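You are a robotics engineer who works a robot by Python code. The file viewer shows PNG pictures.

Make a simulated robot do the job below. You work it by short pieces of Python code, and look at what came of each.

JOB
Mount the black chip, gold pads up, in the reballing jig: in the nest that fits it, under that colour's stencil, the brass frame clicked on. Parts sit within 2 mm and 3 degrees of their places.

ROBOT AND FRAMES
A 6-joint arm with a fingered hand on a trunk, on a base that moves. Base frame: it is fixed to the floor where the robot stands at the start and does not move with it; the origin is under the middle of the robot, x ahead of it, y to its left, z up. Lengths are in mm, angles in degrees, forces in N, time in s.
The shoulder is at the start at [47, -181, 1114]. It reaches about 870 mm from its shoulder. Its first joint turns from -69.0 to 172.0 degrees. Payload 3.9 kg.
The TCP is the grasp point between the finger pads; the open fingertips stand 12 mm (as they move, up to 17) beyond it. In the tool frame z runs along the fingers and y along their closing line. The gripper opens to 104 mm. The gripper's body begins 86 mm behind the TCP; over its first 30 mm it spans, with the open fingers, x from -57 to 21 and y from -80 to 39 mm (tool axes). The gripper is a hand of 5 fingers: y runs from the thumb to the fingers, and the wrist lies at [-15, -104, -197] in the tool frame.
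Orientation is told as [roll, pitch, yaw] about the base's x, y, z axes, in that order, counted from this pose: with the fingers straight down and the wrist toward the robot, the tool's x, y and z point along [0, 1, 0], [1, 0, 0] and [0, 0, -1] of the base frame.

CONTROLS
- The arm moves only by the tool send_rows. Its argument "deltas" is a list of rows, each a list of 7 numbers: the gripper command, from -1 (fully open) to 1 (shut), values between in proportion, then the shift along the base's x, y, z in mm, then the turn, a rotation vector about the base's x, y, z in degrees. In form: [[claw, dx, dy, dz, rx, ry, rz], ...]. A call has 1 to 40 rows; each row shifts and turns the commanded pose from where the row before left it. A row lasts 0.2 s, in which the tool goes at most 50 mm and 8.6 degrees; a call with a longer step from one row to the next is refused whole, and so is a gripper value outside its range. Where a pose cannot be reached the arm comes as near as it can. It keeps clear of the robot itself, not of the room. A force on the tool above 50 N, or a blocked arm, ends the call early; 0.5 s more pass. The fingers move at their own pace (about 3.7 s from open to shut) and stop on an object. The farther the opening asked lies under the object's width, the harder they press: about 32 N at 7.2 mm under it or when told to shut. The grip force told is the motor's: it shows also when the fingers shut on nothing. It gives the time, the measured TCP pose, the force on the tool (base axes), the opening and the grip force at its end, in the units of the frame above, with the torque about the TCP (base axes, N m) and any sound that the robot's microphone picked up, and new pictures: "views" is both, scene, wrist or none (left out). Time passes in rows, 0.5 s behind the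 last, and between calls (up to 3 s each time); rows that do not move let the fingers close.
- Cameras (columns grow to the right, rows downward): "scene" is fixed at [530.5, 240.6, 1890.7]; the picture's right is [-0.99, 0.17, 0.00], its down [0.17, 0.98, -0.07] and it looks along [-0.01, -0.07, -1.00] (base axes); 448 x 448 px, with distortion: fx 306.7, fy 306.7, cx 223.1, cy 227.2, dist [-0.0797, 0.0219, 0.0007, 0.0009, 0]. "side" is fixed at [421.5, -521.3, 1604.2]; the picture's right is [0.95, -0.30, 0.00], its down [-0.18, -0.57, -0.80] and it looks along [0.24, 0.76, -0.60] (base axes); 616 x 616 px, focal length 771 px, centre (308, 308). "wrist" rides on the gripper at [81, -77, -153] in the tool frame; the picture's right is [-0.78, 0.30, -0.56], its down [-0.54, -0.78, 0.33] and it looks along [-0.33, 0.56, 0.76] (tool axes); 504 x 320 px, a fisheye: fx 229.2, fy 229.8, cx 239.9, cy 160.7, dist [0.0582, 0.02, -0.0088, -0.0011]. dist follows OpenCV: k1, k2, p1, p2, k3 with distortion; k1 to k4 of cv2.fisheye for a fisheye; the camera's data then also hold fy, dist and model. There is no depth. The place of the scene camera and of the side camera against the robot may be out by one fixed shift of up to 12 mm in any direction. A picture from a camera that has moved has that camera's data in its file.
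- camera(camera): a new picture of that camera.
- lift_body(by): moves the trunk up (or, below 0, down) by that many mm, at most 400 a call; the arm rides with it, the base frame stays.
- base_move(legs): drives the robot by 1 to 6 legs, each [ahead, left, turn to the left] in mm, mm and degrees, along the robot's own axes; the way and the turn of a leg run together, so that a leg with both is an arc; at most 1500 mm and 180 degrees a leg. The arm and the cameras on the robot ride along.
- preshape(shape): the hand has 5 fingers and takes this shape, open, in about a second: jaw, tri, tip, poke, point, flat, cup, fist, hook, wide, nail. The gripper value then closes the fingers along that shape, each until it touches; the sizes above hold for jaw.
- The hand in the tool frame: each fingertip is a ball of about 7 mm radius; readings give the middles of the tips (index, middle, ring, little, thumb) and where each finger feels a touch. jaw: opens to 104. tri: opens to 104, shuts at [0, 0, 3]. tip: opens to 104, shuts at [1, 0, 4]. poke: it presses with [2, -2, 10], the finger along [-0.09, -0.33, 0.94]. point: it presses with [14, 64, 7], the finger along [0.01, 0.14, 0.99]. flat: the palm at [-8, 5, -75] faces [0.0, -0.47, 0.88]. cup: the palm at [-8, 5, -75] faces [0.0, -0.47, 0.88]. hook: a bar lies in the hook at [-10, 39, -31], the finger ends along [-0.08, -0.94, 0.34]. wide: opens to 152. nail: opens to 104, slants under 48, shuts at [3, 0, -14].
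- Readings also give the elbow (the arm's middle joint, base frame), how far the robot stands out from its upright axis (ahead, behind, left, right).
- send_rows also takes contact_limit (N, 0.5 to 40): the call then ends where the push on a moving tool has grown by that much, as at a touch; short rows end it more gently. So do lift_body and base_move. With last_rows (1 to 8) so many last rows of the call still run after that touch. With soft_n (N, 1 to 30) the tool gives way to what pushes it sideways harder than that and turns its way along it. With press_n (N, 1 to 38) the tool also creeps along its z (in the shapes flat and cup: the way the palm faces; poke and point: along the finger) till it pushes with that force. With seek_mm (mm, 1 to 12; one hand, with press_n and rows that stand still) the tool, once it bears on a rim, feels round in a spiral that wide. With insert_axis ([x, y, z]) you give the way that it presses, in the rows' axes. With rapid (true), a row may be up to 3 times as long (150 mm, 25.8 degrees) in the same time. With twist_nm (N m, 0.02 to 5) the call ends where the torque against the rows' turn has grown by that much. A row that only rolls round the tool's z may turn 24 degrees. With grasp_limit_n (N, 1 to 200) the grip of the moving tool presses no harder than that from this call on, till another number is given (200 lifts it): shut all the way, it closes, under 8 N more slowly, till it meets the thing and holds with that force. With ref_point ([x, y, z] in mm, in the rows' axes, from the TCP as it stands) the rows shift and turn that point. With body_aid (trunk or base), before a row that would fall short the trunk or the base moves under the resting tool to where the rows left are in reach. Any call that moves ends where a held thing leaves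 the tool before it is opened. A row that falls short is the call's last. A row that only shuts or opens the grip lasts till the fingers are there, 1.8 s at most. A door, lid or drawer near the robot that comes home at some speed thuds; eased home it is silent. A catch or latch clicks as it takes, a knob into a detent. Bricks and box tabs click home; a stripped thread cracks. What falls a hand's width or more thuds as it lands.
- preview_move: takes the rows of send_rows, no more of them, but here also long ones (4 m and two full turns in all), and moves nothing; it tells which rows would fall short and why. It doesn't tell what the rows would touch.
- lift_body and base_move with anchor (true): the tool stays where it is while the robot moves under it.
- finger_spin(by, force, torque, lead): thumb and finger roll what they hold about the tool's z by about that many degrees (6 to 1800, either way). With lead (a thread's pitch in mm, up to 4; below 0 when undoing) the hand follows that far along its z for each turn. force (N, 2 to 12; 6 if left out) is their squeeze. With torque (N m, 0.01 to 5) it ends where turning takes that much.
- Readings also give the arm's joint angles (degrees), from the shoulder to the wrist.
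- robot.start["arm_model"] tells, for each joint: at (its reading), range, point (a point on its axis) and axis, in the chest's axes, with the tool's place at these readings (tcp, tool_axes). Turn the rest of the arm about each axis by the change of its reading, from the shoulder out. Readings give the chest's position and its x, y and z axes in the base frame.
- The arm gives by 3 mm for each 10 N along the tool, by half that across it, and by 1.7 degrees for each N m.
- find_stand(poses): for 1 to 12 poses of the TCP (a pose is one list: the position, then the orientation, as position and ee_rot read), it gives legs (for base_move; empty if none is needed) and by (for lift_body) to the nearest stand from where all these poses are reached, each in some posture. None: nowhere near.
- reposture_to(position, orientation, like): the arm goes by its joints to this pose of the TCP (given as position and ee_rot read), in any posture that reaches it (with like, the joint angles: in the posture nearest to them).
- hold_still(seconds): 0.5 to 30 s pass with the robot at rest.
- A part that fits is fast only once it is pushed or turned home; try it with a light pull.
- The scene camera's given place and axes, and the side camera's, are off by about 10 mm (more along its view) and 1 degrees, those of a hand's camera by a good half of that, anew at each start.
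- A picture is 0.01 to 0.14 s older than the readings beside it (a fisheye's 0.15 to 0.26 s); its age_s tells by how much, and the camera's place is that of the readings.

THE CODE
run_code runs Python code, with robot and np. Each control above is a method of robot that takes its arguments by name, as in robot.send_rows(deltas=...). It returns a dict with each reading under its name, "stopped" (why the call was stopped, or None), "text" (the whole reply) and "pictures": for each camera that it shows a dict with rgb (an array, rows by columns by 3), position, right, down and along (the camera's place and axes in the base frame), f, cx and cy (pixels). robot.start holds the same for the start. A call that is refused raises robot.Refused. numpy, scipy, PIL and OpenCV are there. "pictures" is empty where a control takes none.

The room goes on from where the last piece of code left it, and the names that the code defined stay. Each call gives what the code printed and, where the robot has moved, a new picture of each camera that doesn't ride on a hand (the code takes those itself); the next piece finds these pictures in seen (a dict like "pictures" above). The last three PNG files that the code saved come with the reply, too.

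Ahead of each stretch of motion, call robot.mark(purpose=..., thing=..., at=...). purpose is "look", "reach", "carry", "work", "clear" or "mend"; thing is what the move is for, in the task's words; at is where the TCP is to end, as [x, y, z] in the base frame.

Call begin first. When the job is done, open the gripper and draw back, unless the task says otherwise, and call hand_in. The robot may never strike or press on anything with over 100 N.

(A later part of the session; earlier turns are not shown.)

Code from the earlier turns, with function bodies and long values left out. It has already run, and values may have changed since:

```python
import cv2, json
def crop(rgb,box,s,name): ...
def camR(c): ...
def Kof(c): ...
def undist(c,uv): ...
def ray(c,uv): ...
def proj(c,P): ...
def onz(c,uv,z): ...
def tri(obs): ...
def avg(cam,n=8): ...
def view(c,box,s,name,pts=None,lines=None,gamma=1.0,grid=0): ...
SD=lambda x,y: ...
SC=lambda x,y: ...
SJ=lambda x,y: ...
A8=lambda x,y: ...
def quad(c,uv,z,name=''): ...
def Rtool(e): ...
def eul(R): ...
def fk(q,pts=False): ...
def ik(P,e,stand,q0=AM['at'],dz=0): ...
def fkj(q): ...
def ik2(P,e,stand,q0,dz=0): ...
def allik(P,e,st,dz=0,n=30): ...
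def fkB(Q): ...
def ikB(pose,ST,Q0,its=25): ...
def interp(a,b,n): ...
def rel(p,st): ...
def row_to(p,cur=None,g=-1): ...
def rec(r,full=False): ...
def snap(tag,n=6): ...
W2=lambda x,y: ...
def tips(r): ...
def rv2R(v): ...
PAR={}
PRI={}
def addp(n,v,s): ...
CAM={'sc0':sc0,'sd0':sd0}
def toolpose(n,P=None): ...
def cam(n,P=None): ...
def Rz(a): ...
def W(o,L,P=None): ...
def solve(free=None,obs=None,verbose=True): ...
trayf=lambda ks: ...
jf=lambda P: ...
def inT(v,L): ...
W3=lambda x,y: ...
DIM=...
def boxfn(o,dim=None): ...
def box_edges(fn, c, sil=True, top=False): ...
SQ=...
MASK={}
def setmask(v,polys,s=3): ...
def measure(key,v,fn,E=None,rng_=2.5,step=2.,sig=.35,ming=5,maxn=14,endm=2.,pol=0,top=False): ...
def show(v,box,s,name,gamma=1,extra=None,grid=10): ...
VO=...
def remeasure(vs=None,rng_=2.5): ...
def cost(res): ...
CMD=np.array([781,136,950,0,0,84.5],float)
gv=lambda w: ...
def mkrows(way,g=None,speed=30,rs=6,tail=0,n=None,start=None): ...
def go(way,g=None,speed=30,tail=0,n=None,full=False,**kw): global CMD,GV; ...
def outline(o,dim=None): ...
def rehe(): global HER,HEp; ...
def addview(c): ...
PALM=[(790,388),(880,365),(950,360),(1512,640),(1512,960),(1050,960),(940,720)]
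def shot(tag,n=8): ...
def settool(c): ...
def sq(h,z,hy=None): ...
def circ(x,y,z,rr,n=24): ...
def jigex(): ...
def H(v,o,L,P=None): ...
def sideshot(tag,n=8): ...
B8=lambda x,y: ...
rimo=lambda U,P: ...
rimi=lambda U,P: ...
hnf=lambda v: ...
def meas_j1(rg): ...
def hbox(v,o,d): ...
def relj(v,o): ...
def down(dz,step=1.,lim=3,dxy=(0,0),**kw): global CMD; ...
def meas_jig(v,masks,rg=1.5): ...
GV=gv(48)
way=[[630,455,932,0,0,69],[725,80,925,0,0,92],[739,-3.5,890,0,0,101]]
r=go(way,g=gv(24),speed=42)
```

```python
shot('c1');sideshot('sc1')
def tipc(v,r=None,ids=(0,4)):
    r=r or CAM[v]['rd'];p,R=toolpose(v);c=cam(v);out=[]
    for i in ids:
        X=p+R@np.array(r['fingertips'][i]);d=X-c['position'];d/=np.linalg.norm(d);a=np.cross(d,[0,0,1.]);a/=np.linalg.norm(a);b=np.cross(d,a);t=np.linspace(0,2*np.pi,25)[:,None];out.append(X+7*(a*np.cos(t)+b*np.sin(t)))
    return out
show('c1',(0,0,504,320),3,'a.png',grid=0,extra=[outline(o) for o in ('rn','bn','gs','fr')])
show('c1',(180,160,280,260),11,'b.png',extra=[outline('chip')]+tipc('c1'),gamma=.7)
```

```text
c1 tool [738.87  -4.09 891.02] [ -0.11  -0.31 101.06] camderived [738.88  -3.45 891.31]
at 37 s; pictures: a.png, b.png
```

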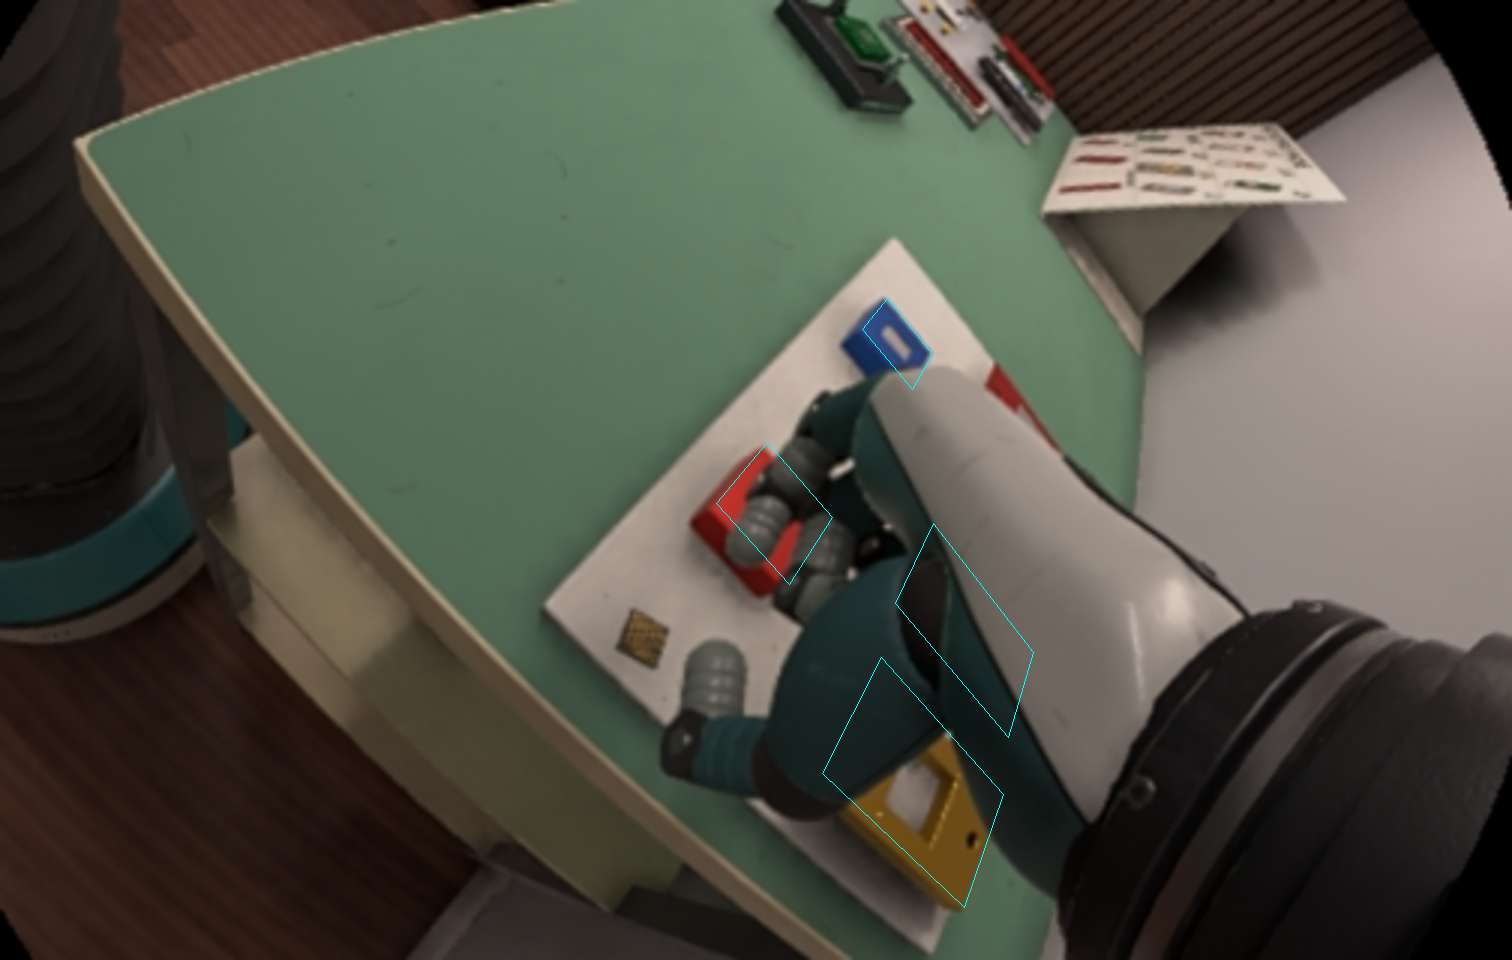

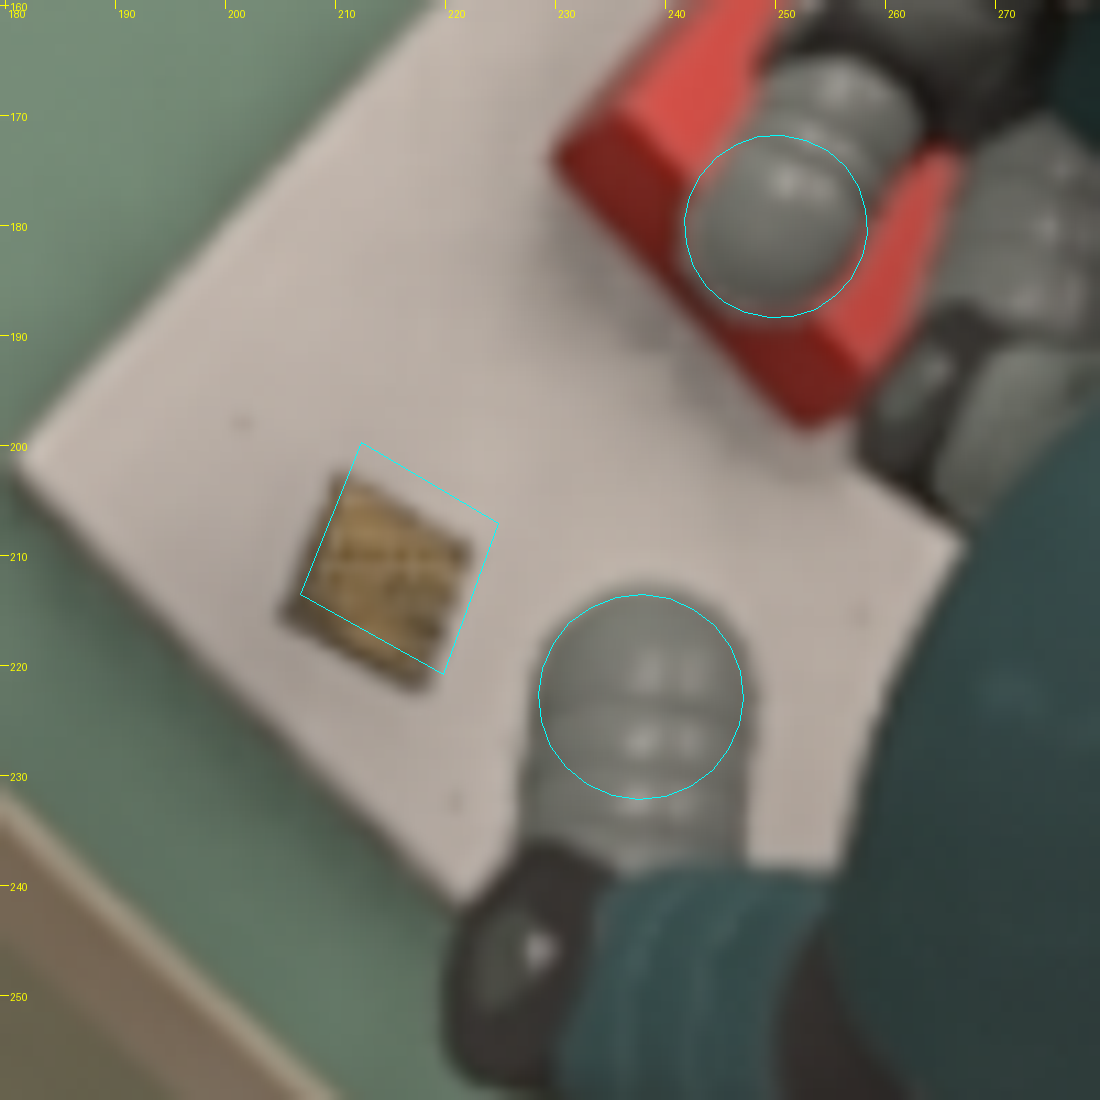

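```python
setmask('c1',[[(815,390),(880,365),(950,360),(1512,640),(1512,960),(1050,960),(1000,850),(945,735),(820,825),(750,800),(665,775),(660,725),(680,705),(682,655),(715,635),(748,660),(748,712),(770,700),(795,625),(772,600),(795,525),(760,570),(722,545),(750,485)]])
VO['c1']=['rn','bn','fr','tray','chip']
PRI['v_c1']=(np.zeros(6),np.array([.6,.6,.6,.07,.07,.07]))
PAR['chip'][:2]+=(onz(cam('c1'),[(213.7,212)],858)[0]-PAR['chip'][:3])[:2]
PRI['chip'][1][2]=5
remeasure(['c1'],rng_=2);measure('e_c1_jig','c1',boxfn('jig'),rng_=2,sig=.7)
for v in('sc0','turned'): measure(f'e_{v}_chip',v,boxfn('chip'),rng_=1.5,endm=1.2,step=1.2)
solve(verbose=False);remeasure(['c1'],rng_=1.5)
res=solve(verbose=['he','chip','cd','tray','v_c1','fr','rn','jig','gs']);print({k:round(float(np.sqrt(np.mean(v**2))),2) for k,v in res.items() if 'c1' in k or 'chip' in k})
print(Rz(-PAR['tray'][3])@(PAR['chip'][:3]-PAR['tray'][:3]),PAR['trayd'])
p,R=toolpose('c1');print('chip in tool',R.T@(PAR['chip'][:3]-p))
show('c1',(175,160,275,260),11,'b.png',extra=tipc('c1'),gamma=.7)
view(CAM['c1'],(198,196,230,228),30,'a.png')
```

```text
he [ 4.36  0.15 -6.08 -0.68 -0.2  -0.58] +- [0.52 0.56 0.89 0.09 0.1  0.06]
tray [825.38 135.49 856.92  -5.95] +- [0.56 0.58 0.53 0.06]
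jig [626.29 466.78 870.79 -21.45] +- [0.63 0.56 0.66 0.12]
rn [749.69  58.25 872.62  -6.02] +- [0.59 0.62 0.59 0.11]
gs [865.31  92.06 868.2   -5.98] +- [0.57 0.58 0.57 0.11]
fr [856.96   8.53 874.91  -5.95] +- [0.61 0.64 0.64 0.17]
chip [737.28  -4.62 858.52  10.83] +- [0.63 0.68 0.71 0.95]
cd [7.37 7.43 1.48] +- [0.11 0.11 0.29]
v_c1 [ 0.47  2.54 -0.16 -0.09  0.03 -0.15] +- [0.27 0.28 0.29 0.05 0.06 0.04]
{'e_sc0_chip': 0.13, 'e_sd0_chip': 0.09, 'e_turned_chip': 0.21, 'e_c1_jig': 0.49, 'e_c1_rn': 0.13, 'e_c1_bn': 0.17, 'e_c1_fr': 0.13, 'e_c1_tray': 0.22, 'e_c1_chip': 0.08}
[ -73.1  -148.49    1.6 ] [103.89 163.9 ]
chip in tool [ 2.65 -2.76 32.32]
at 37 s; pictures: b.png, a.png
```

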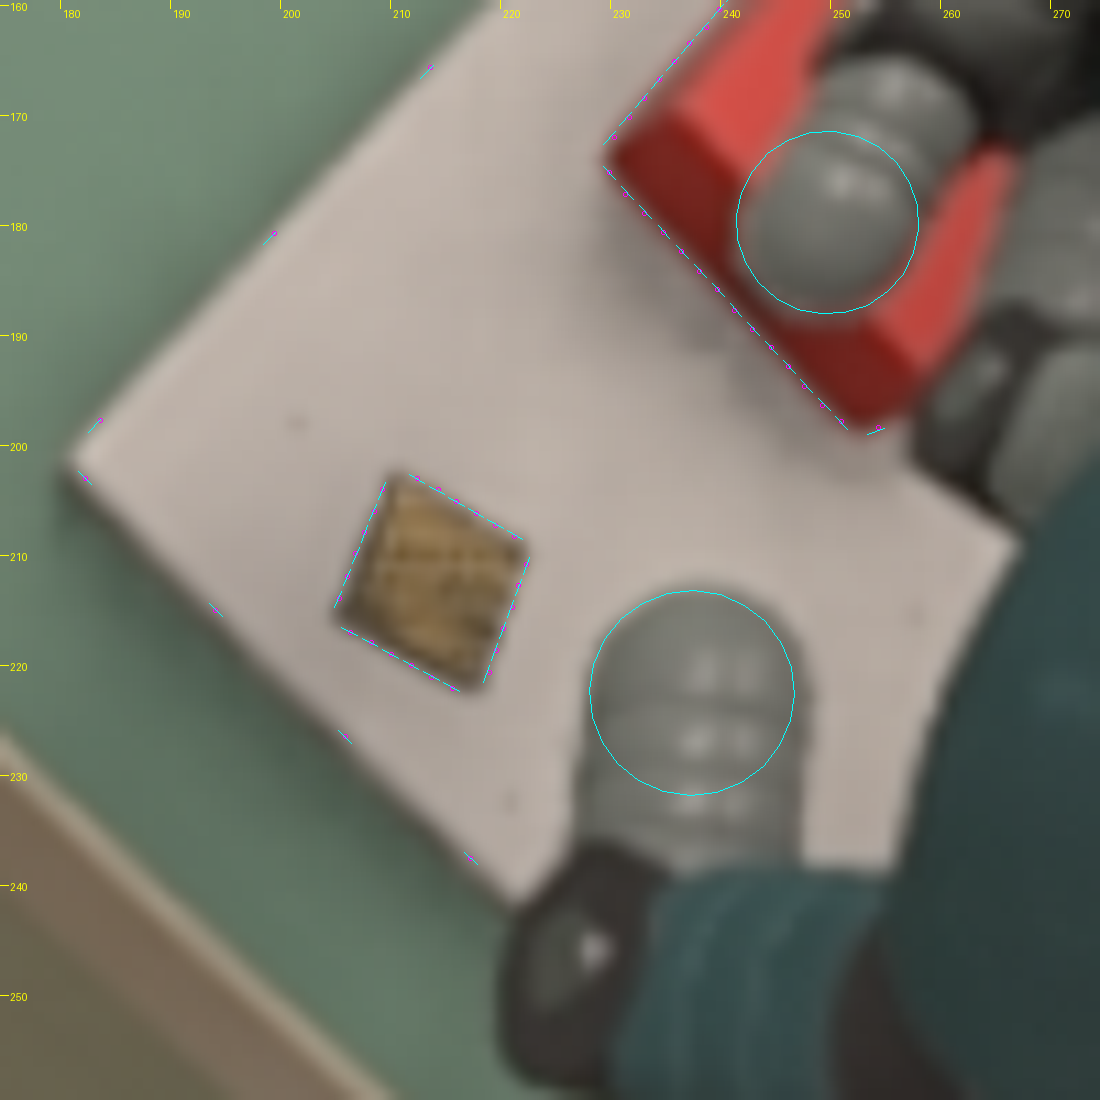

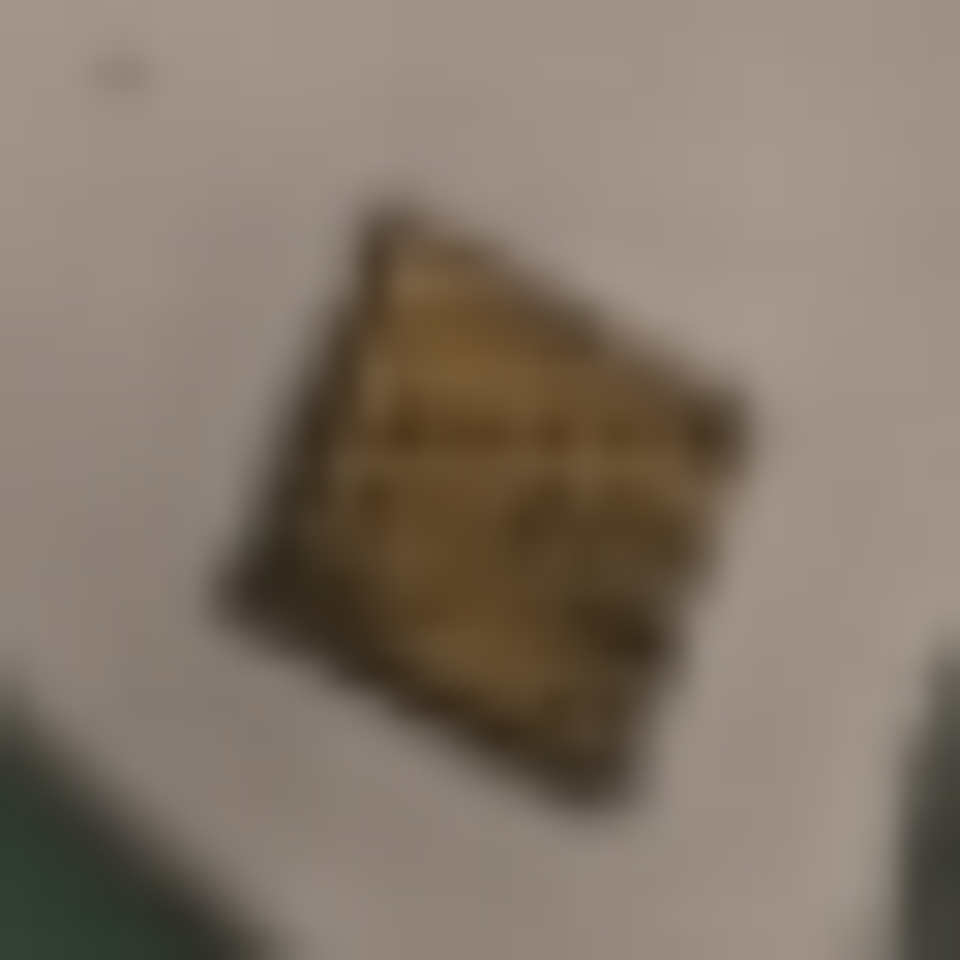

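```python
p,R=toolpose('c1');d=R.T@(PAR['chip'][:3]-p)-np.array([2.4,-.3,-3.7])
tgt=CMD.copy();tgt[:3]+=R@d;print(tgt)
r=go([tgt],g=gv(21),speed=12)
```

```text
[739.24  -5.81 853.97   0.     0.   101.  ]
t 38.0 pos [739.3, -6.4, 854.7] rot [-0.1, -0.3, 101.1] F [-0.1, 0.5, 0.4] M [-0.01, 0.0, -0.01] open 21.6 ff 0.1 q [-5.0, 61.3, 0.0, 90.2, 92.8, -62.5, -59.9] stopped None
tips [[2.7, 18.4, -13.9], [-8.3, -4.3, -47.1], [-24.7, -6.9, -55.2], [-36.6, -8.0, -61.8], [2.5, -17.5, -14.3]] ["joints allow a turn about the tool's z of: [170.0, -50.0]"]
at 38 s; pictures: scene, side
```

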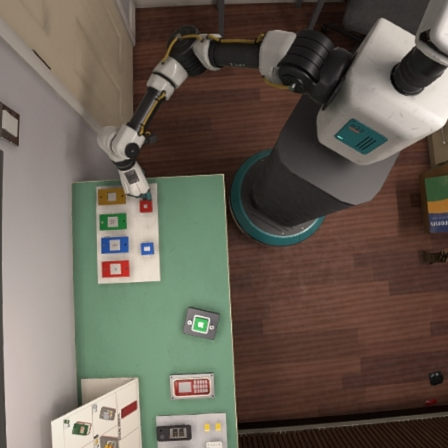

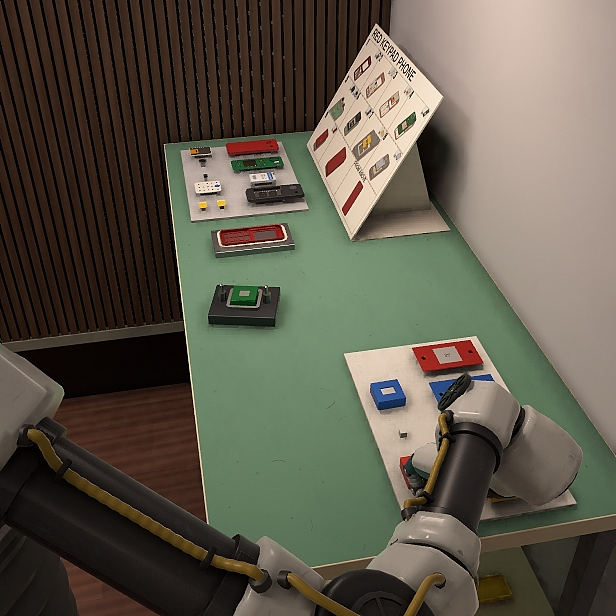

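```python
shot('c2');MASK['c2']=MASK['c1'];VO['c2']=['rn','bn','fr','tray','chip']
PAR['v_c2']=PAR['v_c1'].copy();PRI['v_c1']=(PAR['v_c1'].copy(),np.array([.5,.5,.5,.07,.07,.07]));PRI['v_c2']=(PAR['v_c1'].copy(),np.array([.5,.5,.5,.07,.07,.07]))
remeasure(['c2'],rng_=2);solve(verbose=False);remeasure(['c2'],rng_=1.5)
res=solve(verbose=['he','chip','cd','tray','v_c1','v_c2'])
p,R=toolpose('c2');print('chip in tool',R.T@(PAR['chip'][:3]-p),eul(R))
show('c2',(190,150,290,260),10,'b.png',extra=tipc('c2'),gamma=.7)
```

```text
c2 tool [739.14  -6.24 854.54] [ -0.06  -0.3  101.07] camderived [738.59  -7.12 854.44]
he [ 3.81  0.1  -6.15 -0.74 -0.25 -0.55] +- [0.5  0.56 0.86 0.09 0.09 0.05]
tray [824.73 135.82 857.14  -5.96] +- [0.53 0.55 0.52 0.05]
chip [736.69  -4.11 858.58  10.59] +- [0.59 0.65 0.69 0.74]
cd [7.34 7.37 1.45] +- [0.09 0.1  0.29]
v_c1 [ 0.46  3.25 -0.37 -0.15  0.03 -0.23] +- [0.24 0.24 0.27 0.05 0.06 0.04]
v_c2 [ 0.84  1.72  0.68 -0.05  0.03 -0.11] +- [0.25 0.27 0.29 0.05 0.06 0.04]
chip in tool [ 3.15  1.04 -3.35] [ -0.01  -0.26 100.96]
at 38 s; pictures: b.png
```

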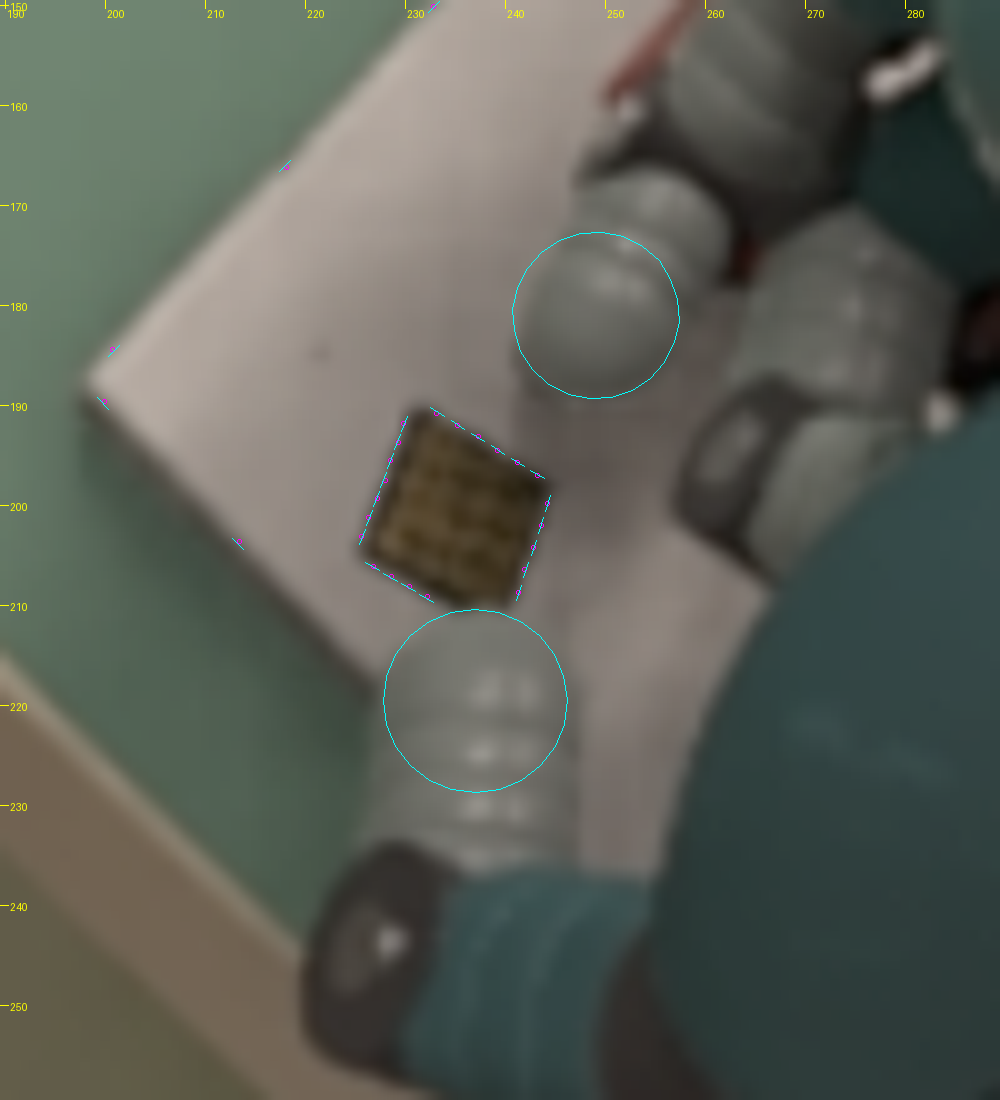

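```python
dd=R@np.array([.4,.6,0]);dd[2]=0
r=rec(robot.send_rows(deltas=[[GV,float(dd[0]),float(dd[1]),0,0,0,0]]+[[GV,0,0,0,0,0,0]]*5,press_n=3),True);CMD[:3]+=dd;CMD[2]=r['position'][2]-.5
```

```text
time_s: 39.5
position: [738.4, -6.1, 849.7]
ee_rot: [-0.1, -0.3, 101.1]
wrist_force: [0.5, 0.9, 1.2]
mean force: [0.01, 0.15, 0.14]
moment: [0.03, 0.05, 0.01]
opening: 21.7
finger_force: 0.0
shape: nail
fingertips: [[2.7, 18.4, -13.9], [-8.3, -4.3, -47.1], [-24.7, -6.9, -55.2], [-36.6, -8.0, -61.8], [2.5, -17.5, -14.3]]
touch: [[5.5, 14.5, -7.5], -, -, -, -]
joint angles: [-4.4, 60.0, 0.0, 89.4, 91.7, -63.1, -60.4]
elbow: [520.5, -279.7, 1125.4]
joints allow a turn about the tool's z of: [170.0, -50.0]
trunk travel left (down, up): [-395.0, 63.0]
robot x, y, heading: [142.9, -6.0, 50.1]
stands out: [442.0, 288.0, 290.0, 606.0]
chest position: [126.6, -28.4, 1291.2]
chest axes: [[0.6368, 0.7709, -0.0116], [-0.7709, 0.6369, 0.004], [0.0105, 0.0064, 0.9999]]
at 39 s; pictures: scene, side
```

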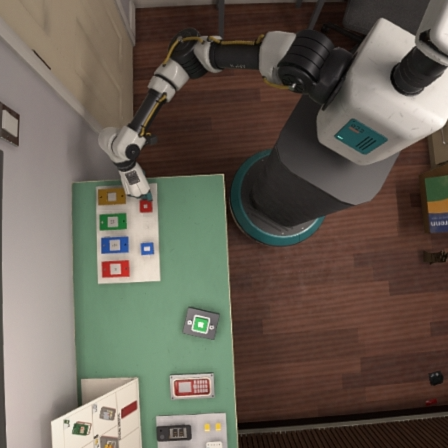

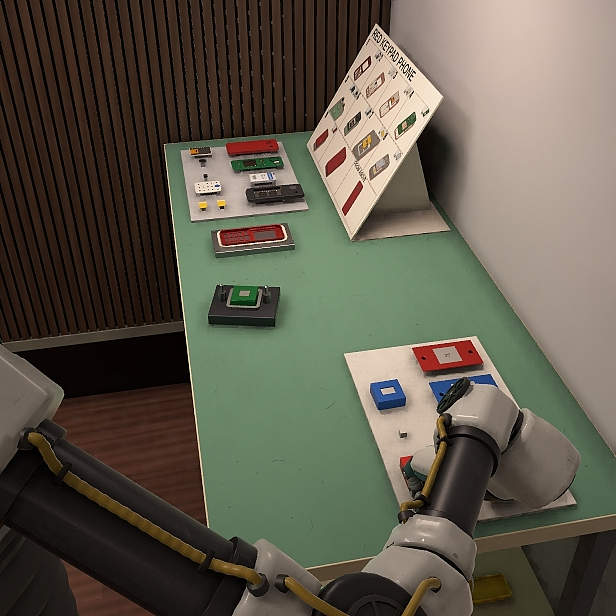

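```python
r=rec(robot.send_rows(deltas=[[GV,0,0,0,0,0,0]]*4,press_n=3),True);CMD[2]=r['position'][2]-.5
```

```text
time_s: 40.6
position: [738.5, -6.2, 849.5]
ee_rot: [-0.1, -0.4, 101.0]
wrist_force: [-0.3, 0.8, 3.6]
mean force: [0.21, 1.19, 2.84]
moment: [0.07, 0.04, 0.05]
opening: 21.7
finger_force: 0.1
shape: nail
fingertips: [[2.8, 17.6, -13.8], [-8.3, -4.3, -47.1], [-24.7, -6.9, -55.2], [-36.6, -8.0, -61.8], [2.5, -17.5, -14.3]]
touch: [[6.1, 14.1, -6.5], -, -, -, -]
joint angles: [-4.4, 60.0, 0.0, 89.2, 91.8, -63.1, -60.5]
elbow: [520.5, -279.7, 1125.4]
joints allow a turn about the tool's z of: [170.0, -60.0]
trunk travel left (down, up): [-395.0, 63.0]
robot x, y, heading: [142.9, -6.0, 50.1]
stands out: [442.0, 288.0, 290.0, 607.0]
chest position: [126.3, -28.3, 1291.2]
chest axes: [[0.6368, 0.7709, -0.0115], [-0.771, 0.6369, 0.0038], [0.0102, 0.0065, 0.9999]]
at 41 s; pictures: scene, side
```

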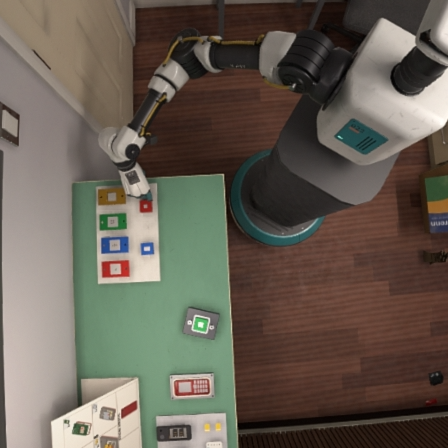

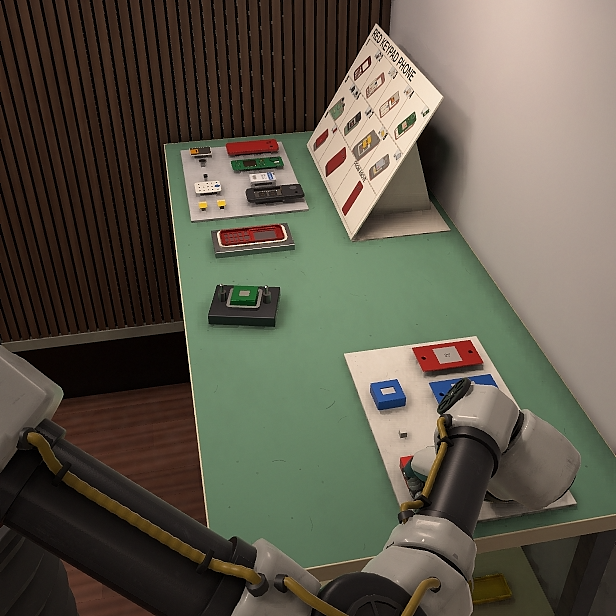

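```python
shot('c3')
r=rec(robot.send_rows(deltas=[[1,0,0,0,0,0,0]]*3,press_n=3,grasp_limit_n=5),True);GV=1.;CMD[2]=r['position'][2]-1.2
```

```text
c3 tool [738.6   -5.31 849.42] [ -0.1   -0.38 101.01] camderived [738.45  -4.04 849.06]
time_s: 42.3
position: [738.3, -6.2, 849.8]
ee_rot: [-0.1, -0.3, 101.0]
wrist_force: [-0.2, -0.4, 3.9]
mean force: [0.43, -0.28, 3.32]
moment: [0.0, -0.04, -0.03]
opening: 9.7
finger_force: 5.3
shape: nail
fingertips: [[4.7, 10.5, -14.6], [-8.6, -4.3, -55.5], [-24.9, -7.3, -63.1], [-35.7, -8.0, -68.2], [2.7, -14.0, -14.6]]
touch: [[2.2, 8.9, -6.8], -, -, -, [-0.1, -9.1, -6.6]]
joint angles: [-4.4, 60.0, 0.0, 89.3, 91.8, -63.1, -60.5]
elbow: [520.5, -279.7, 1125.4]
joints allow a turn about the tool's z of: [170.0, -60.0]
trunk travel left (down, up): [-395.0, 63.0]
robot x, y, heading: [142.9, -6.0, 50.1]
stands out: [442.0, 288.0, 290.0, 606.0]
chest position: [127.4, -28.0, 1292.0]
chest axes: [[0.6368, 0.7709, -0.0113], [-0.7709, 0.6369, 0.0037], [0.0101, 0.0064, 0.9999]]
at 42 s; pictures: scene, side
```

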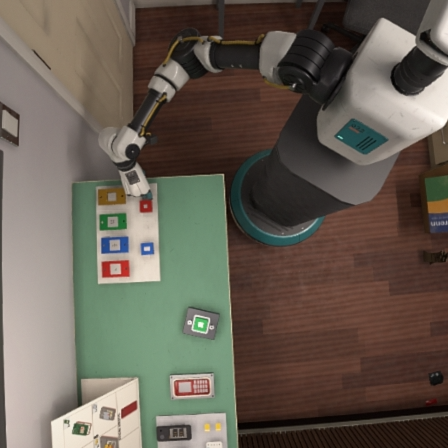

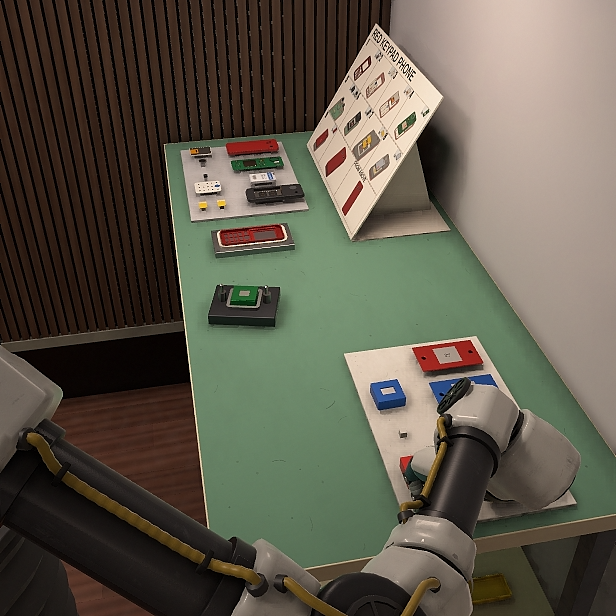

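```python
shot('c4')
for v in('c3','c4'): PAR['v_'+v]=PAR['v_c2'].copy();PRI['v_'+v]=(PAR['v_c2'].copy(),np.array([.7,.7,.7,.07,.07,.07]))
show('c3',(205,160,285,240),11,'a.png',gamma=.7)
show('c4',(205,160,285,240),11,'b.png',gamma=.7)
```

```text
c4 tool [738.52  -5.34 849.37] [ -0.12  -0.31 101.02] camderived [738.34  -4.11 849.45]
at 42 s; pictures: a.png, b.png
```

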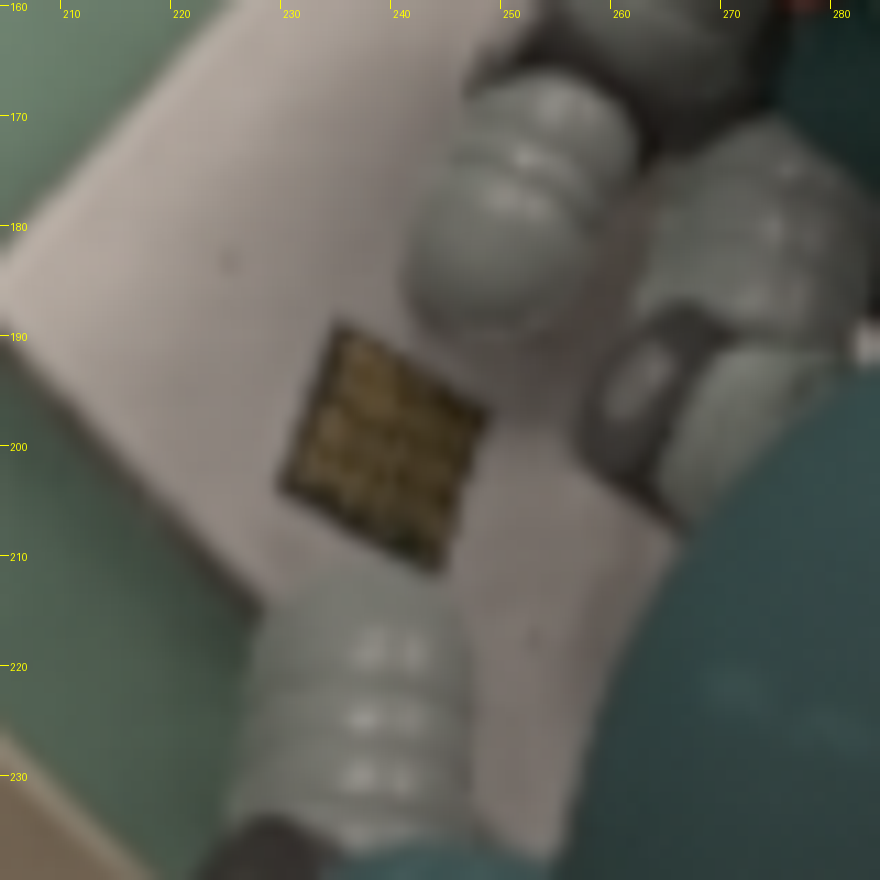

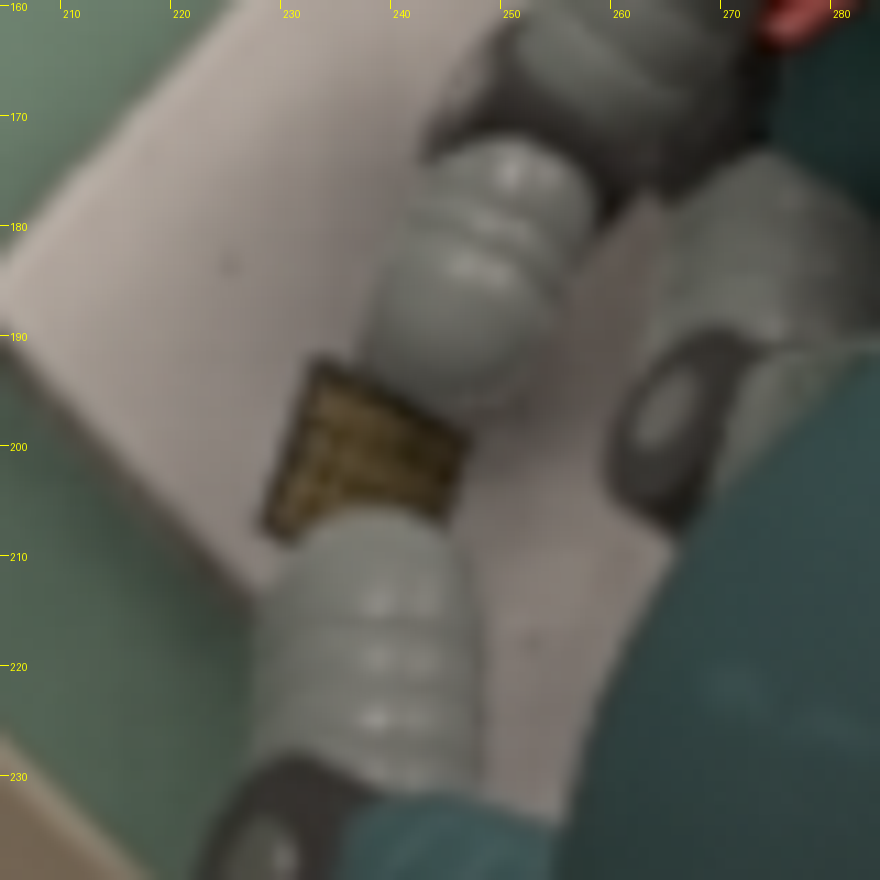

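```python
robot.mark(purpose='carry',thing='black chip',at=[629,468,880])
r=rec(robot.send_rows(deltas=[[1,0,0,4,0,0,0]]+[[1,0,0,8,0,0,0]]*3),True);CMD[2]+=28
```

```text
time_s: 44.1
position: [739.4, -5.7, 874.2]
ee_rot: [-0.1, -0.3, 101.0]
wrist_force: [-0.6, 0.2, 0.4]
moment: [0.04, -0.02, -0.01]
opening: 9.0
finger_force: 4.8
shape: nail
fingertips: [[5.2, 10.7, -13.0], [-8.7, -3.2, -56.5], [-24.5, -5.7, -64.1], [-37.2, -6.0, -69.7], [3.0, -14.8, -14.7]]
touch: [[-0.9, 5.1, -7.3], -, -, -, [-1.6, -9.1, -7.3]]
joint angles: [-6.8, 65.5, 0.0, 92.7, 96.1, -60.7, -58.0]
elbow: [528.5, -291.1, 1147.2]
joints allow a turn about the tool's z of: [20.0, -50.0]
trunk travel left (down, up): [-395.0, 63.0]
robot x, y, heading: [142.9, -6.0, 50.1]
stands out: [442.0, 288.0, 290.0, 606.0]
chest position: [126.1, -28.5, 1291.7]
chest axes: [[0.6368, 0.7709, -0.0116], [-0.7709, 0.6369, 0.0041], [0.0106, 0.0063, 0.9999]]
at 44 s; pictures: scene, side
```

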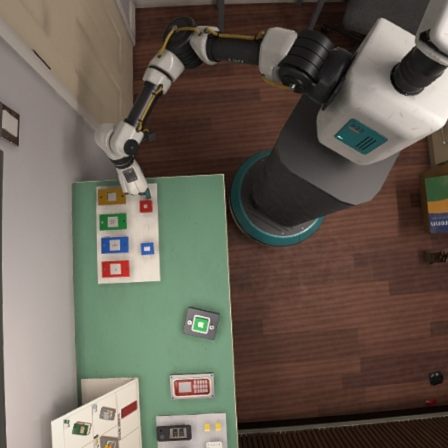

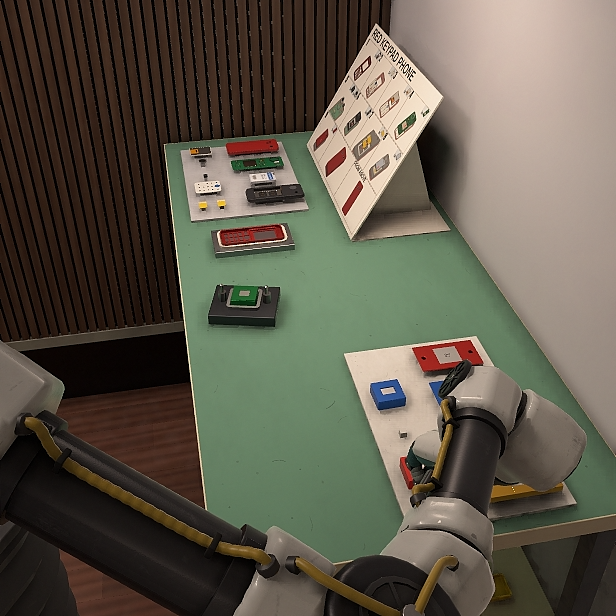

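```python
shot('c5');v='c5';PAR['v_'+v]=PAR['v_c2'].copy();PRI['v_'+v]=(PAR['v_c2'].copy(),np.array([.7,.7,.7,.07,.07,.07]))
show('c5',(195,160,285,240),11,'b.png',gamma=.7)
```

```text
c5 tool [738.9   -5.4  875.79] [ -0.07  -0.27 101.03] camderived [738.44  -5.23 874.79]
at 44 s; pictures: b.png
```

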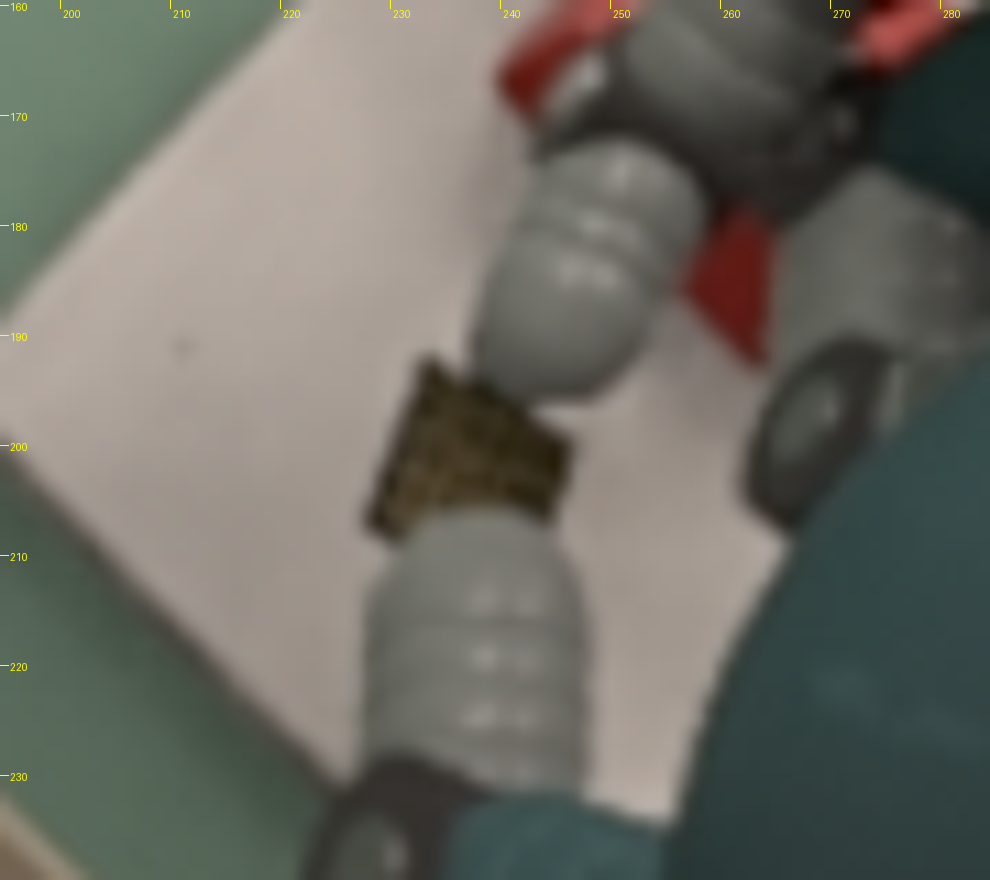

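```python
addp('hc',[-3.2,-2,8.7,0,0,0],[2,2,.3,2,2,4])
hcf=lambda v,o='hc':(lambda U,P:H(v,o,U*P['cd'],P))
B11=lambda x,y:(195+x/11,160+y/11)
NTH=[B11(*p) for p in [(365,600),(390,545),(440,508),(510,505),(555,530),(590,620),(590,880),(365,880)]]
NIX=[B11(*p) for p in [(470,370),(480,280),(540,140),(710,200),(650,340),(600,400),(530,405)]]
def setmask0(v,polys,k=3):
    m=np.zeros(CAM[v]['rgb'].shape[:2],np.uint8)
    for p in polys: cv2.fillPoly(m,[np.round(np.array(p)-.5).astype(np.int32)],1)
    MASK[v]=cv2.dilate(m,np.ones((k,k),np.uint8))
setmask0('c5',[NTH,NIX])
for it in range(2):
    measure('e_c5_hc','c5',hcf('c5'),rng_=1.5,step=1.2,endm=1.8);res=solve(free=['hc'],obs=['e_c5_hc'])
show('c5',(220,185,255,220),24,'b.png',gamma=.7)
# seated nest from the picture taken on leaving
B8b=lambda x,y:(3*(140+x/8),3*(130+y/8))
TH4=[B8b(*p) for p in [(585,890),(610,830),(670,810),(750,845),(860,840),(920,720),(1050,560),(1200,450),(1200,1100),(1000,1100),(850,1050),(650,1010)]]
meas_jig('j4',[PALM+[(900,550)],TH4,[B8b(*p) for p in [(320,440),(470,440),(470,580),(320,580)]],[B8b(*p) for p in [(590,420),(850,580),(760,860),(600,700)]]])
setmask('j4',[TH4])
addp('pk',[7.9,7.8,-.1,-.2],[.3,.3,.01,.01])
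pkf=lambda U,P:W('gj',U*np.r_[P['pk'][:2],1]+np.r_[P['pk'][2:],0],P)
PAR['gj'][:2]+=[.3,0]
measure('e_j4_pk','j4',pkf,SQ,pol=-1,step=1.3);measure('e_j4_gj','j4',boxfn('gj'),SQ[1:3],rng_=1.5,ming=3)
measure('e_sc1_pk','sc1',pkf,SQ[1::2],pol=-1,step=1.2,endm=1.2,rng_=1.5);measure('e_sc1_gj','sc1',boxfn('gj'),SQ,rng_=1.5,ming=3,sig=.5)
res=solve(verbose=['gj','jig','v_j4','hc','pk'])
show('j4',(140,130,290,280),7,'a.png',gamma=.6)
yaw=PAR['gj'][3]+90-PAR['hc'][5]-.1
tp=PAR['gj'][:3]-Rz(yaw-90)@PAR['hc'][:3];print(tp,yaw)
CMD[2]=874
r=go([[739,-3,915,0,0,100],[722,90,920,0,0,91],[635,445,918,0,0,70],[tp[0],tp[1],892,0,0,yaw]],speed=32)
```

```text
hc [-3.18 -2.44  8.66  0.33  1.07  0.85] +- [0.17 0.29 0.3  1.86 1.24 1.23]
hc [-3.17 -2.47  8.66  0.34  0.93  0.79] +- [0.17 0.28 0.3  1.85 1.28 1.22]
jig [626.1  467.21 870.94 -21.43] +- [0.56 0.5  0.6  0.11]
v_j4 [-0.46 -0.51 -0.25 -0.03  0.01 -0.  ] +- [0.19 0.18 0.25 0.07 0.07 0.07]
gj [626.28 467.05 886.15 -21.19] +- [0.58 0.52 0.59 0.41]
hc [-3.16 -2.4   8.67  0.35  0.63  0.65] +- [0.49 0.56 0.3  1.86 1.41 1.23]
pk [ 7.78  7.77 -0.1  -0.2 ] +- [0.08 0.08 0.01 0.01]
[630.1  468.1  877.48] 68.05867002654377
t 50.0 pos [631.2, 468.0, 892.6] rot [0.2, 0.0, 68.2] F [-0.8, -0.7, 0.0] M [0.0, -0.04, -0.02] open 8.9 ff 5.0 q [47.6, -12.4, 0.0, 49.3, -1.8, -60.5, -11.0] stopped None
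tips [[2.7, 11.5, -13.3], [-8.7, -3.2, -56.5], [-25.4, -5.2, -64.6], [-37.2, -6.0, -69.7], [1.8, -14.7, -14.1]] ['touch: [[-0.8, 6.4, -7.9], -, -, -, [-2.3, -8.9, -6.7]]', "joints allow a turn about the tool's z of: [60.0, -30.0]"]
at 50 s; pictures: scene, side, b.png, a.png
```

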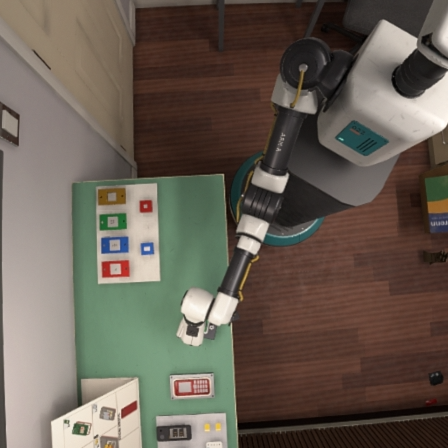

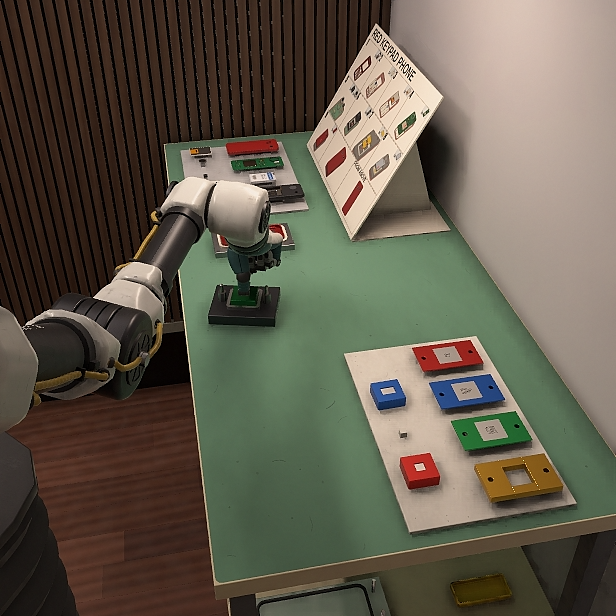

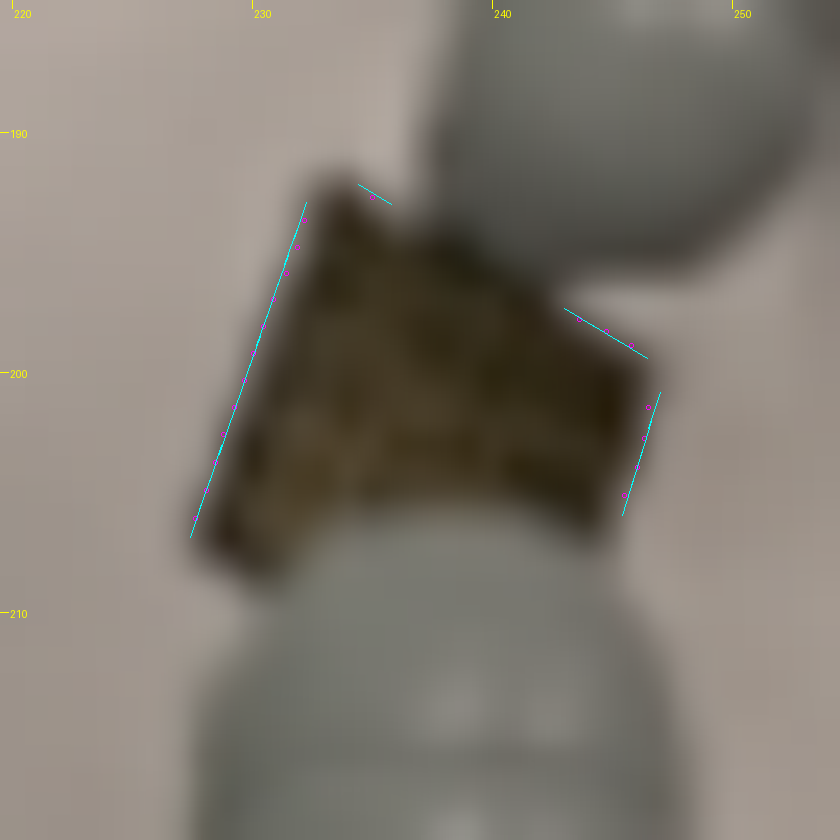

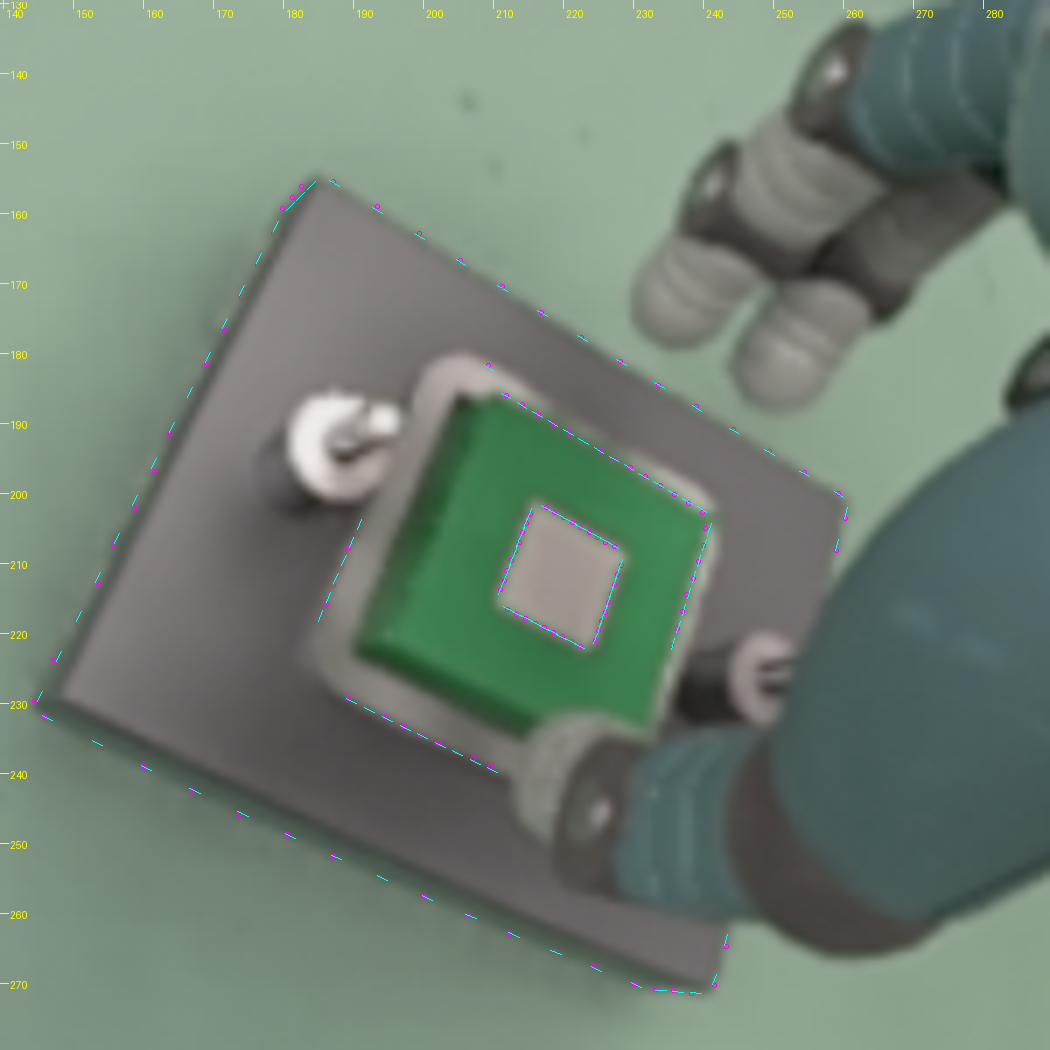

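```python
shot('k1');sideshot('sk1')
show('k1',(180,150,290,260),10,'b.png',gamma=.6,extra=[outline('gj'),W('gj',sq(8,0)),H('k1','hc',sq(7.4,0))])
show('sk1',(200,245,290,335),12,'a.png',gamma=.6,extra=[H('k1','hc',sq(7.4,0))])
```

```text
k1 tool [630.46 467.99 892.56] [ 0.18  0.02 68.16] camderived [630.3  467.54 892.62]
at 50 s; pictures: b.png, a.png
```

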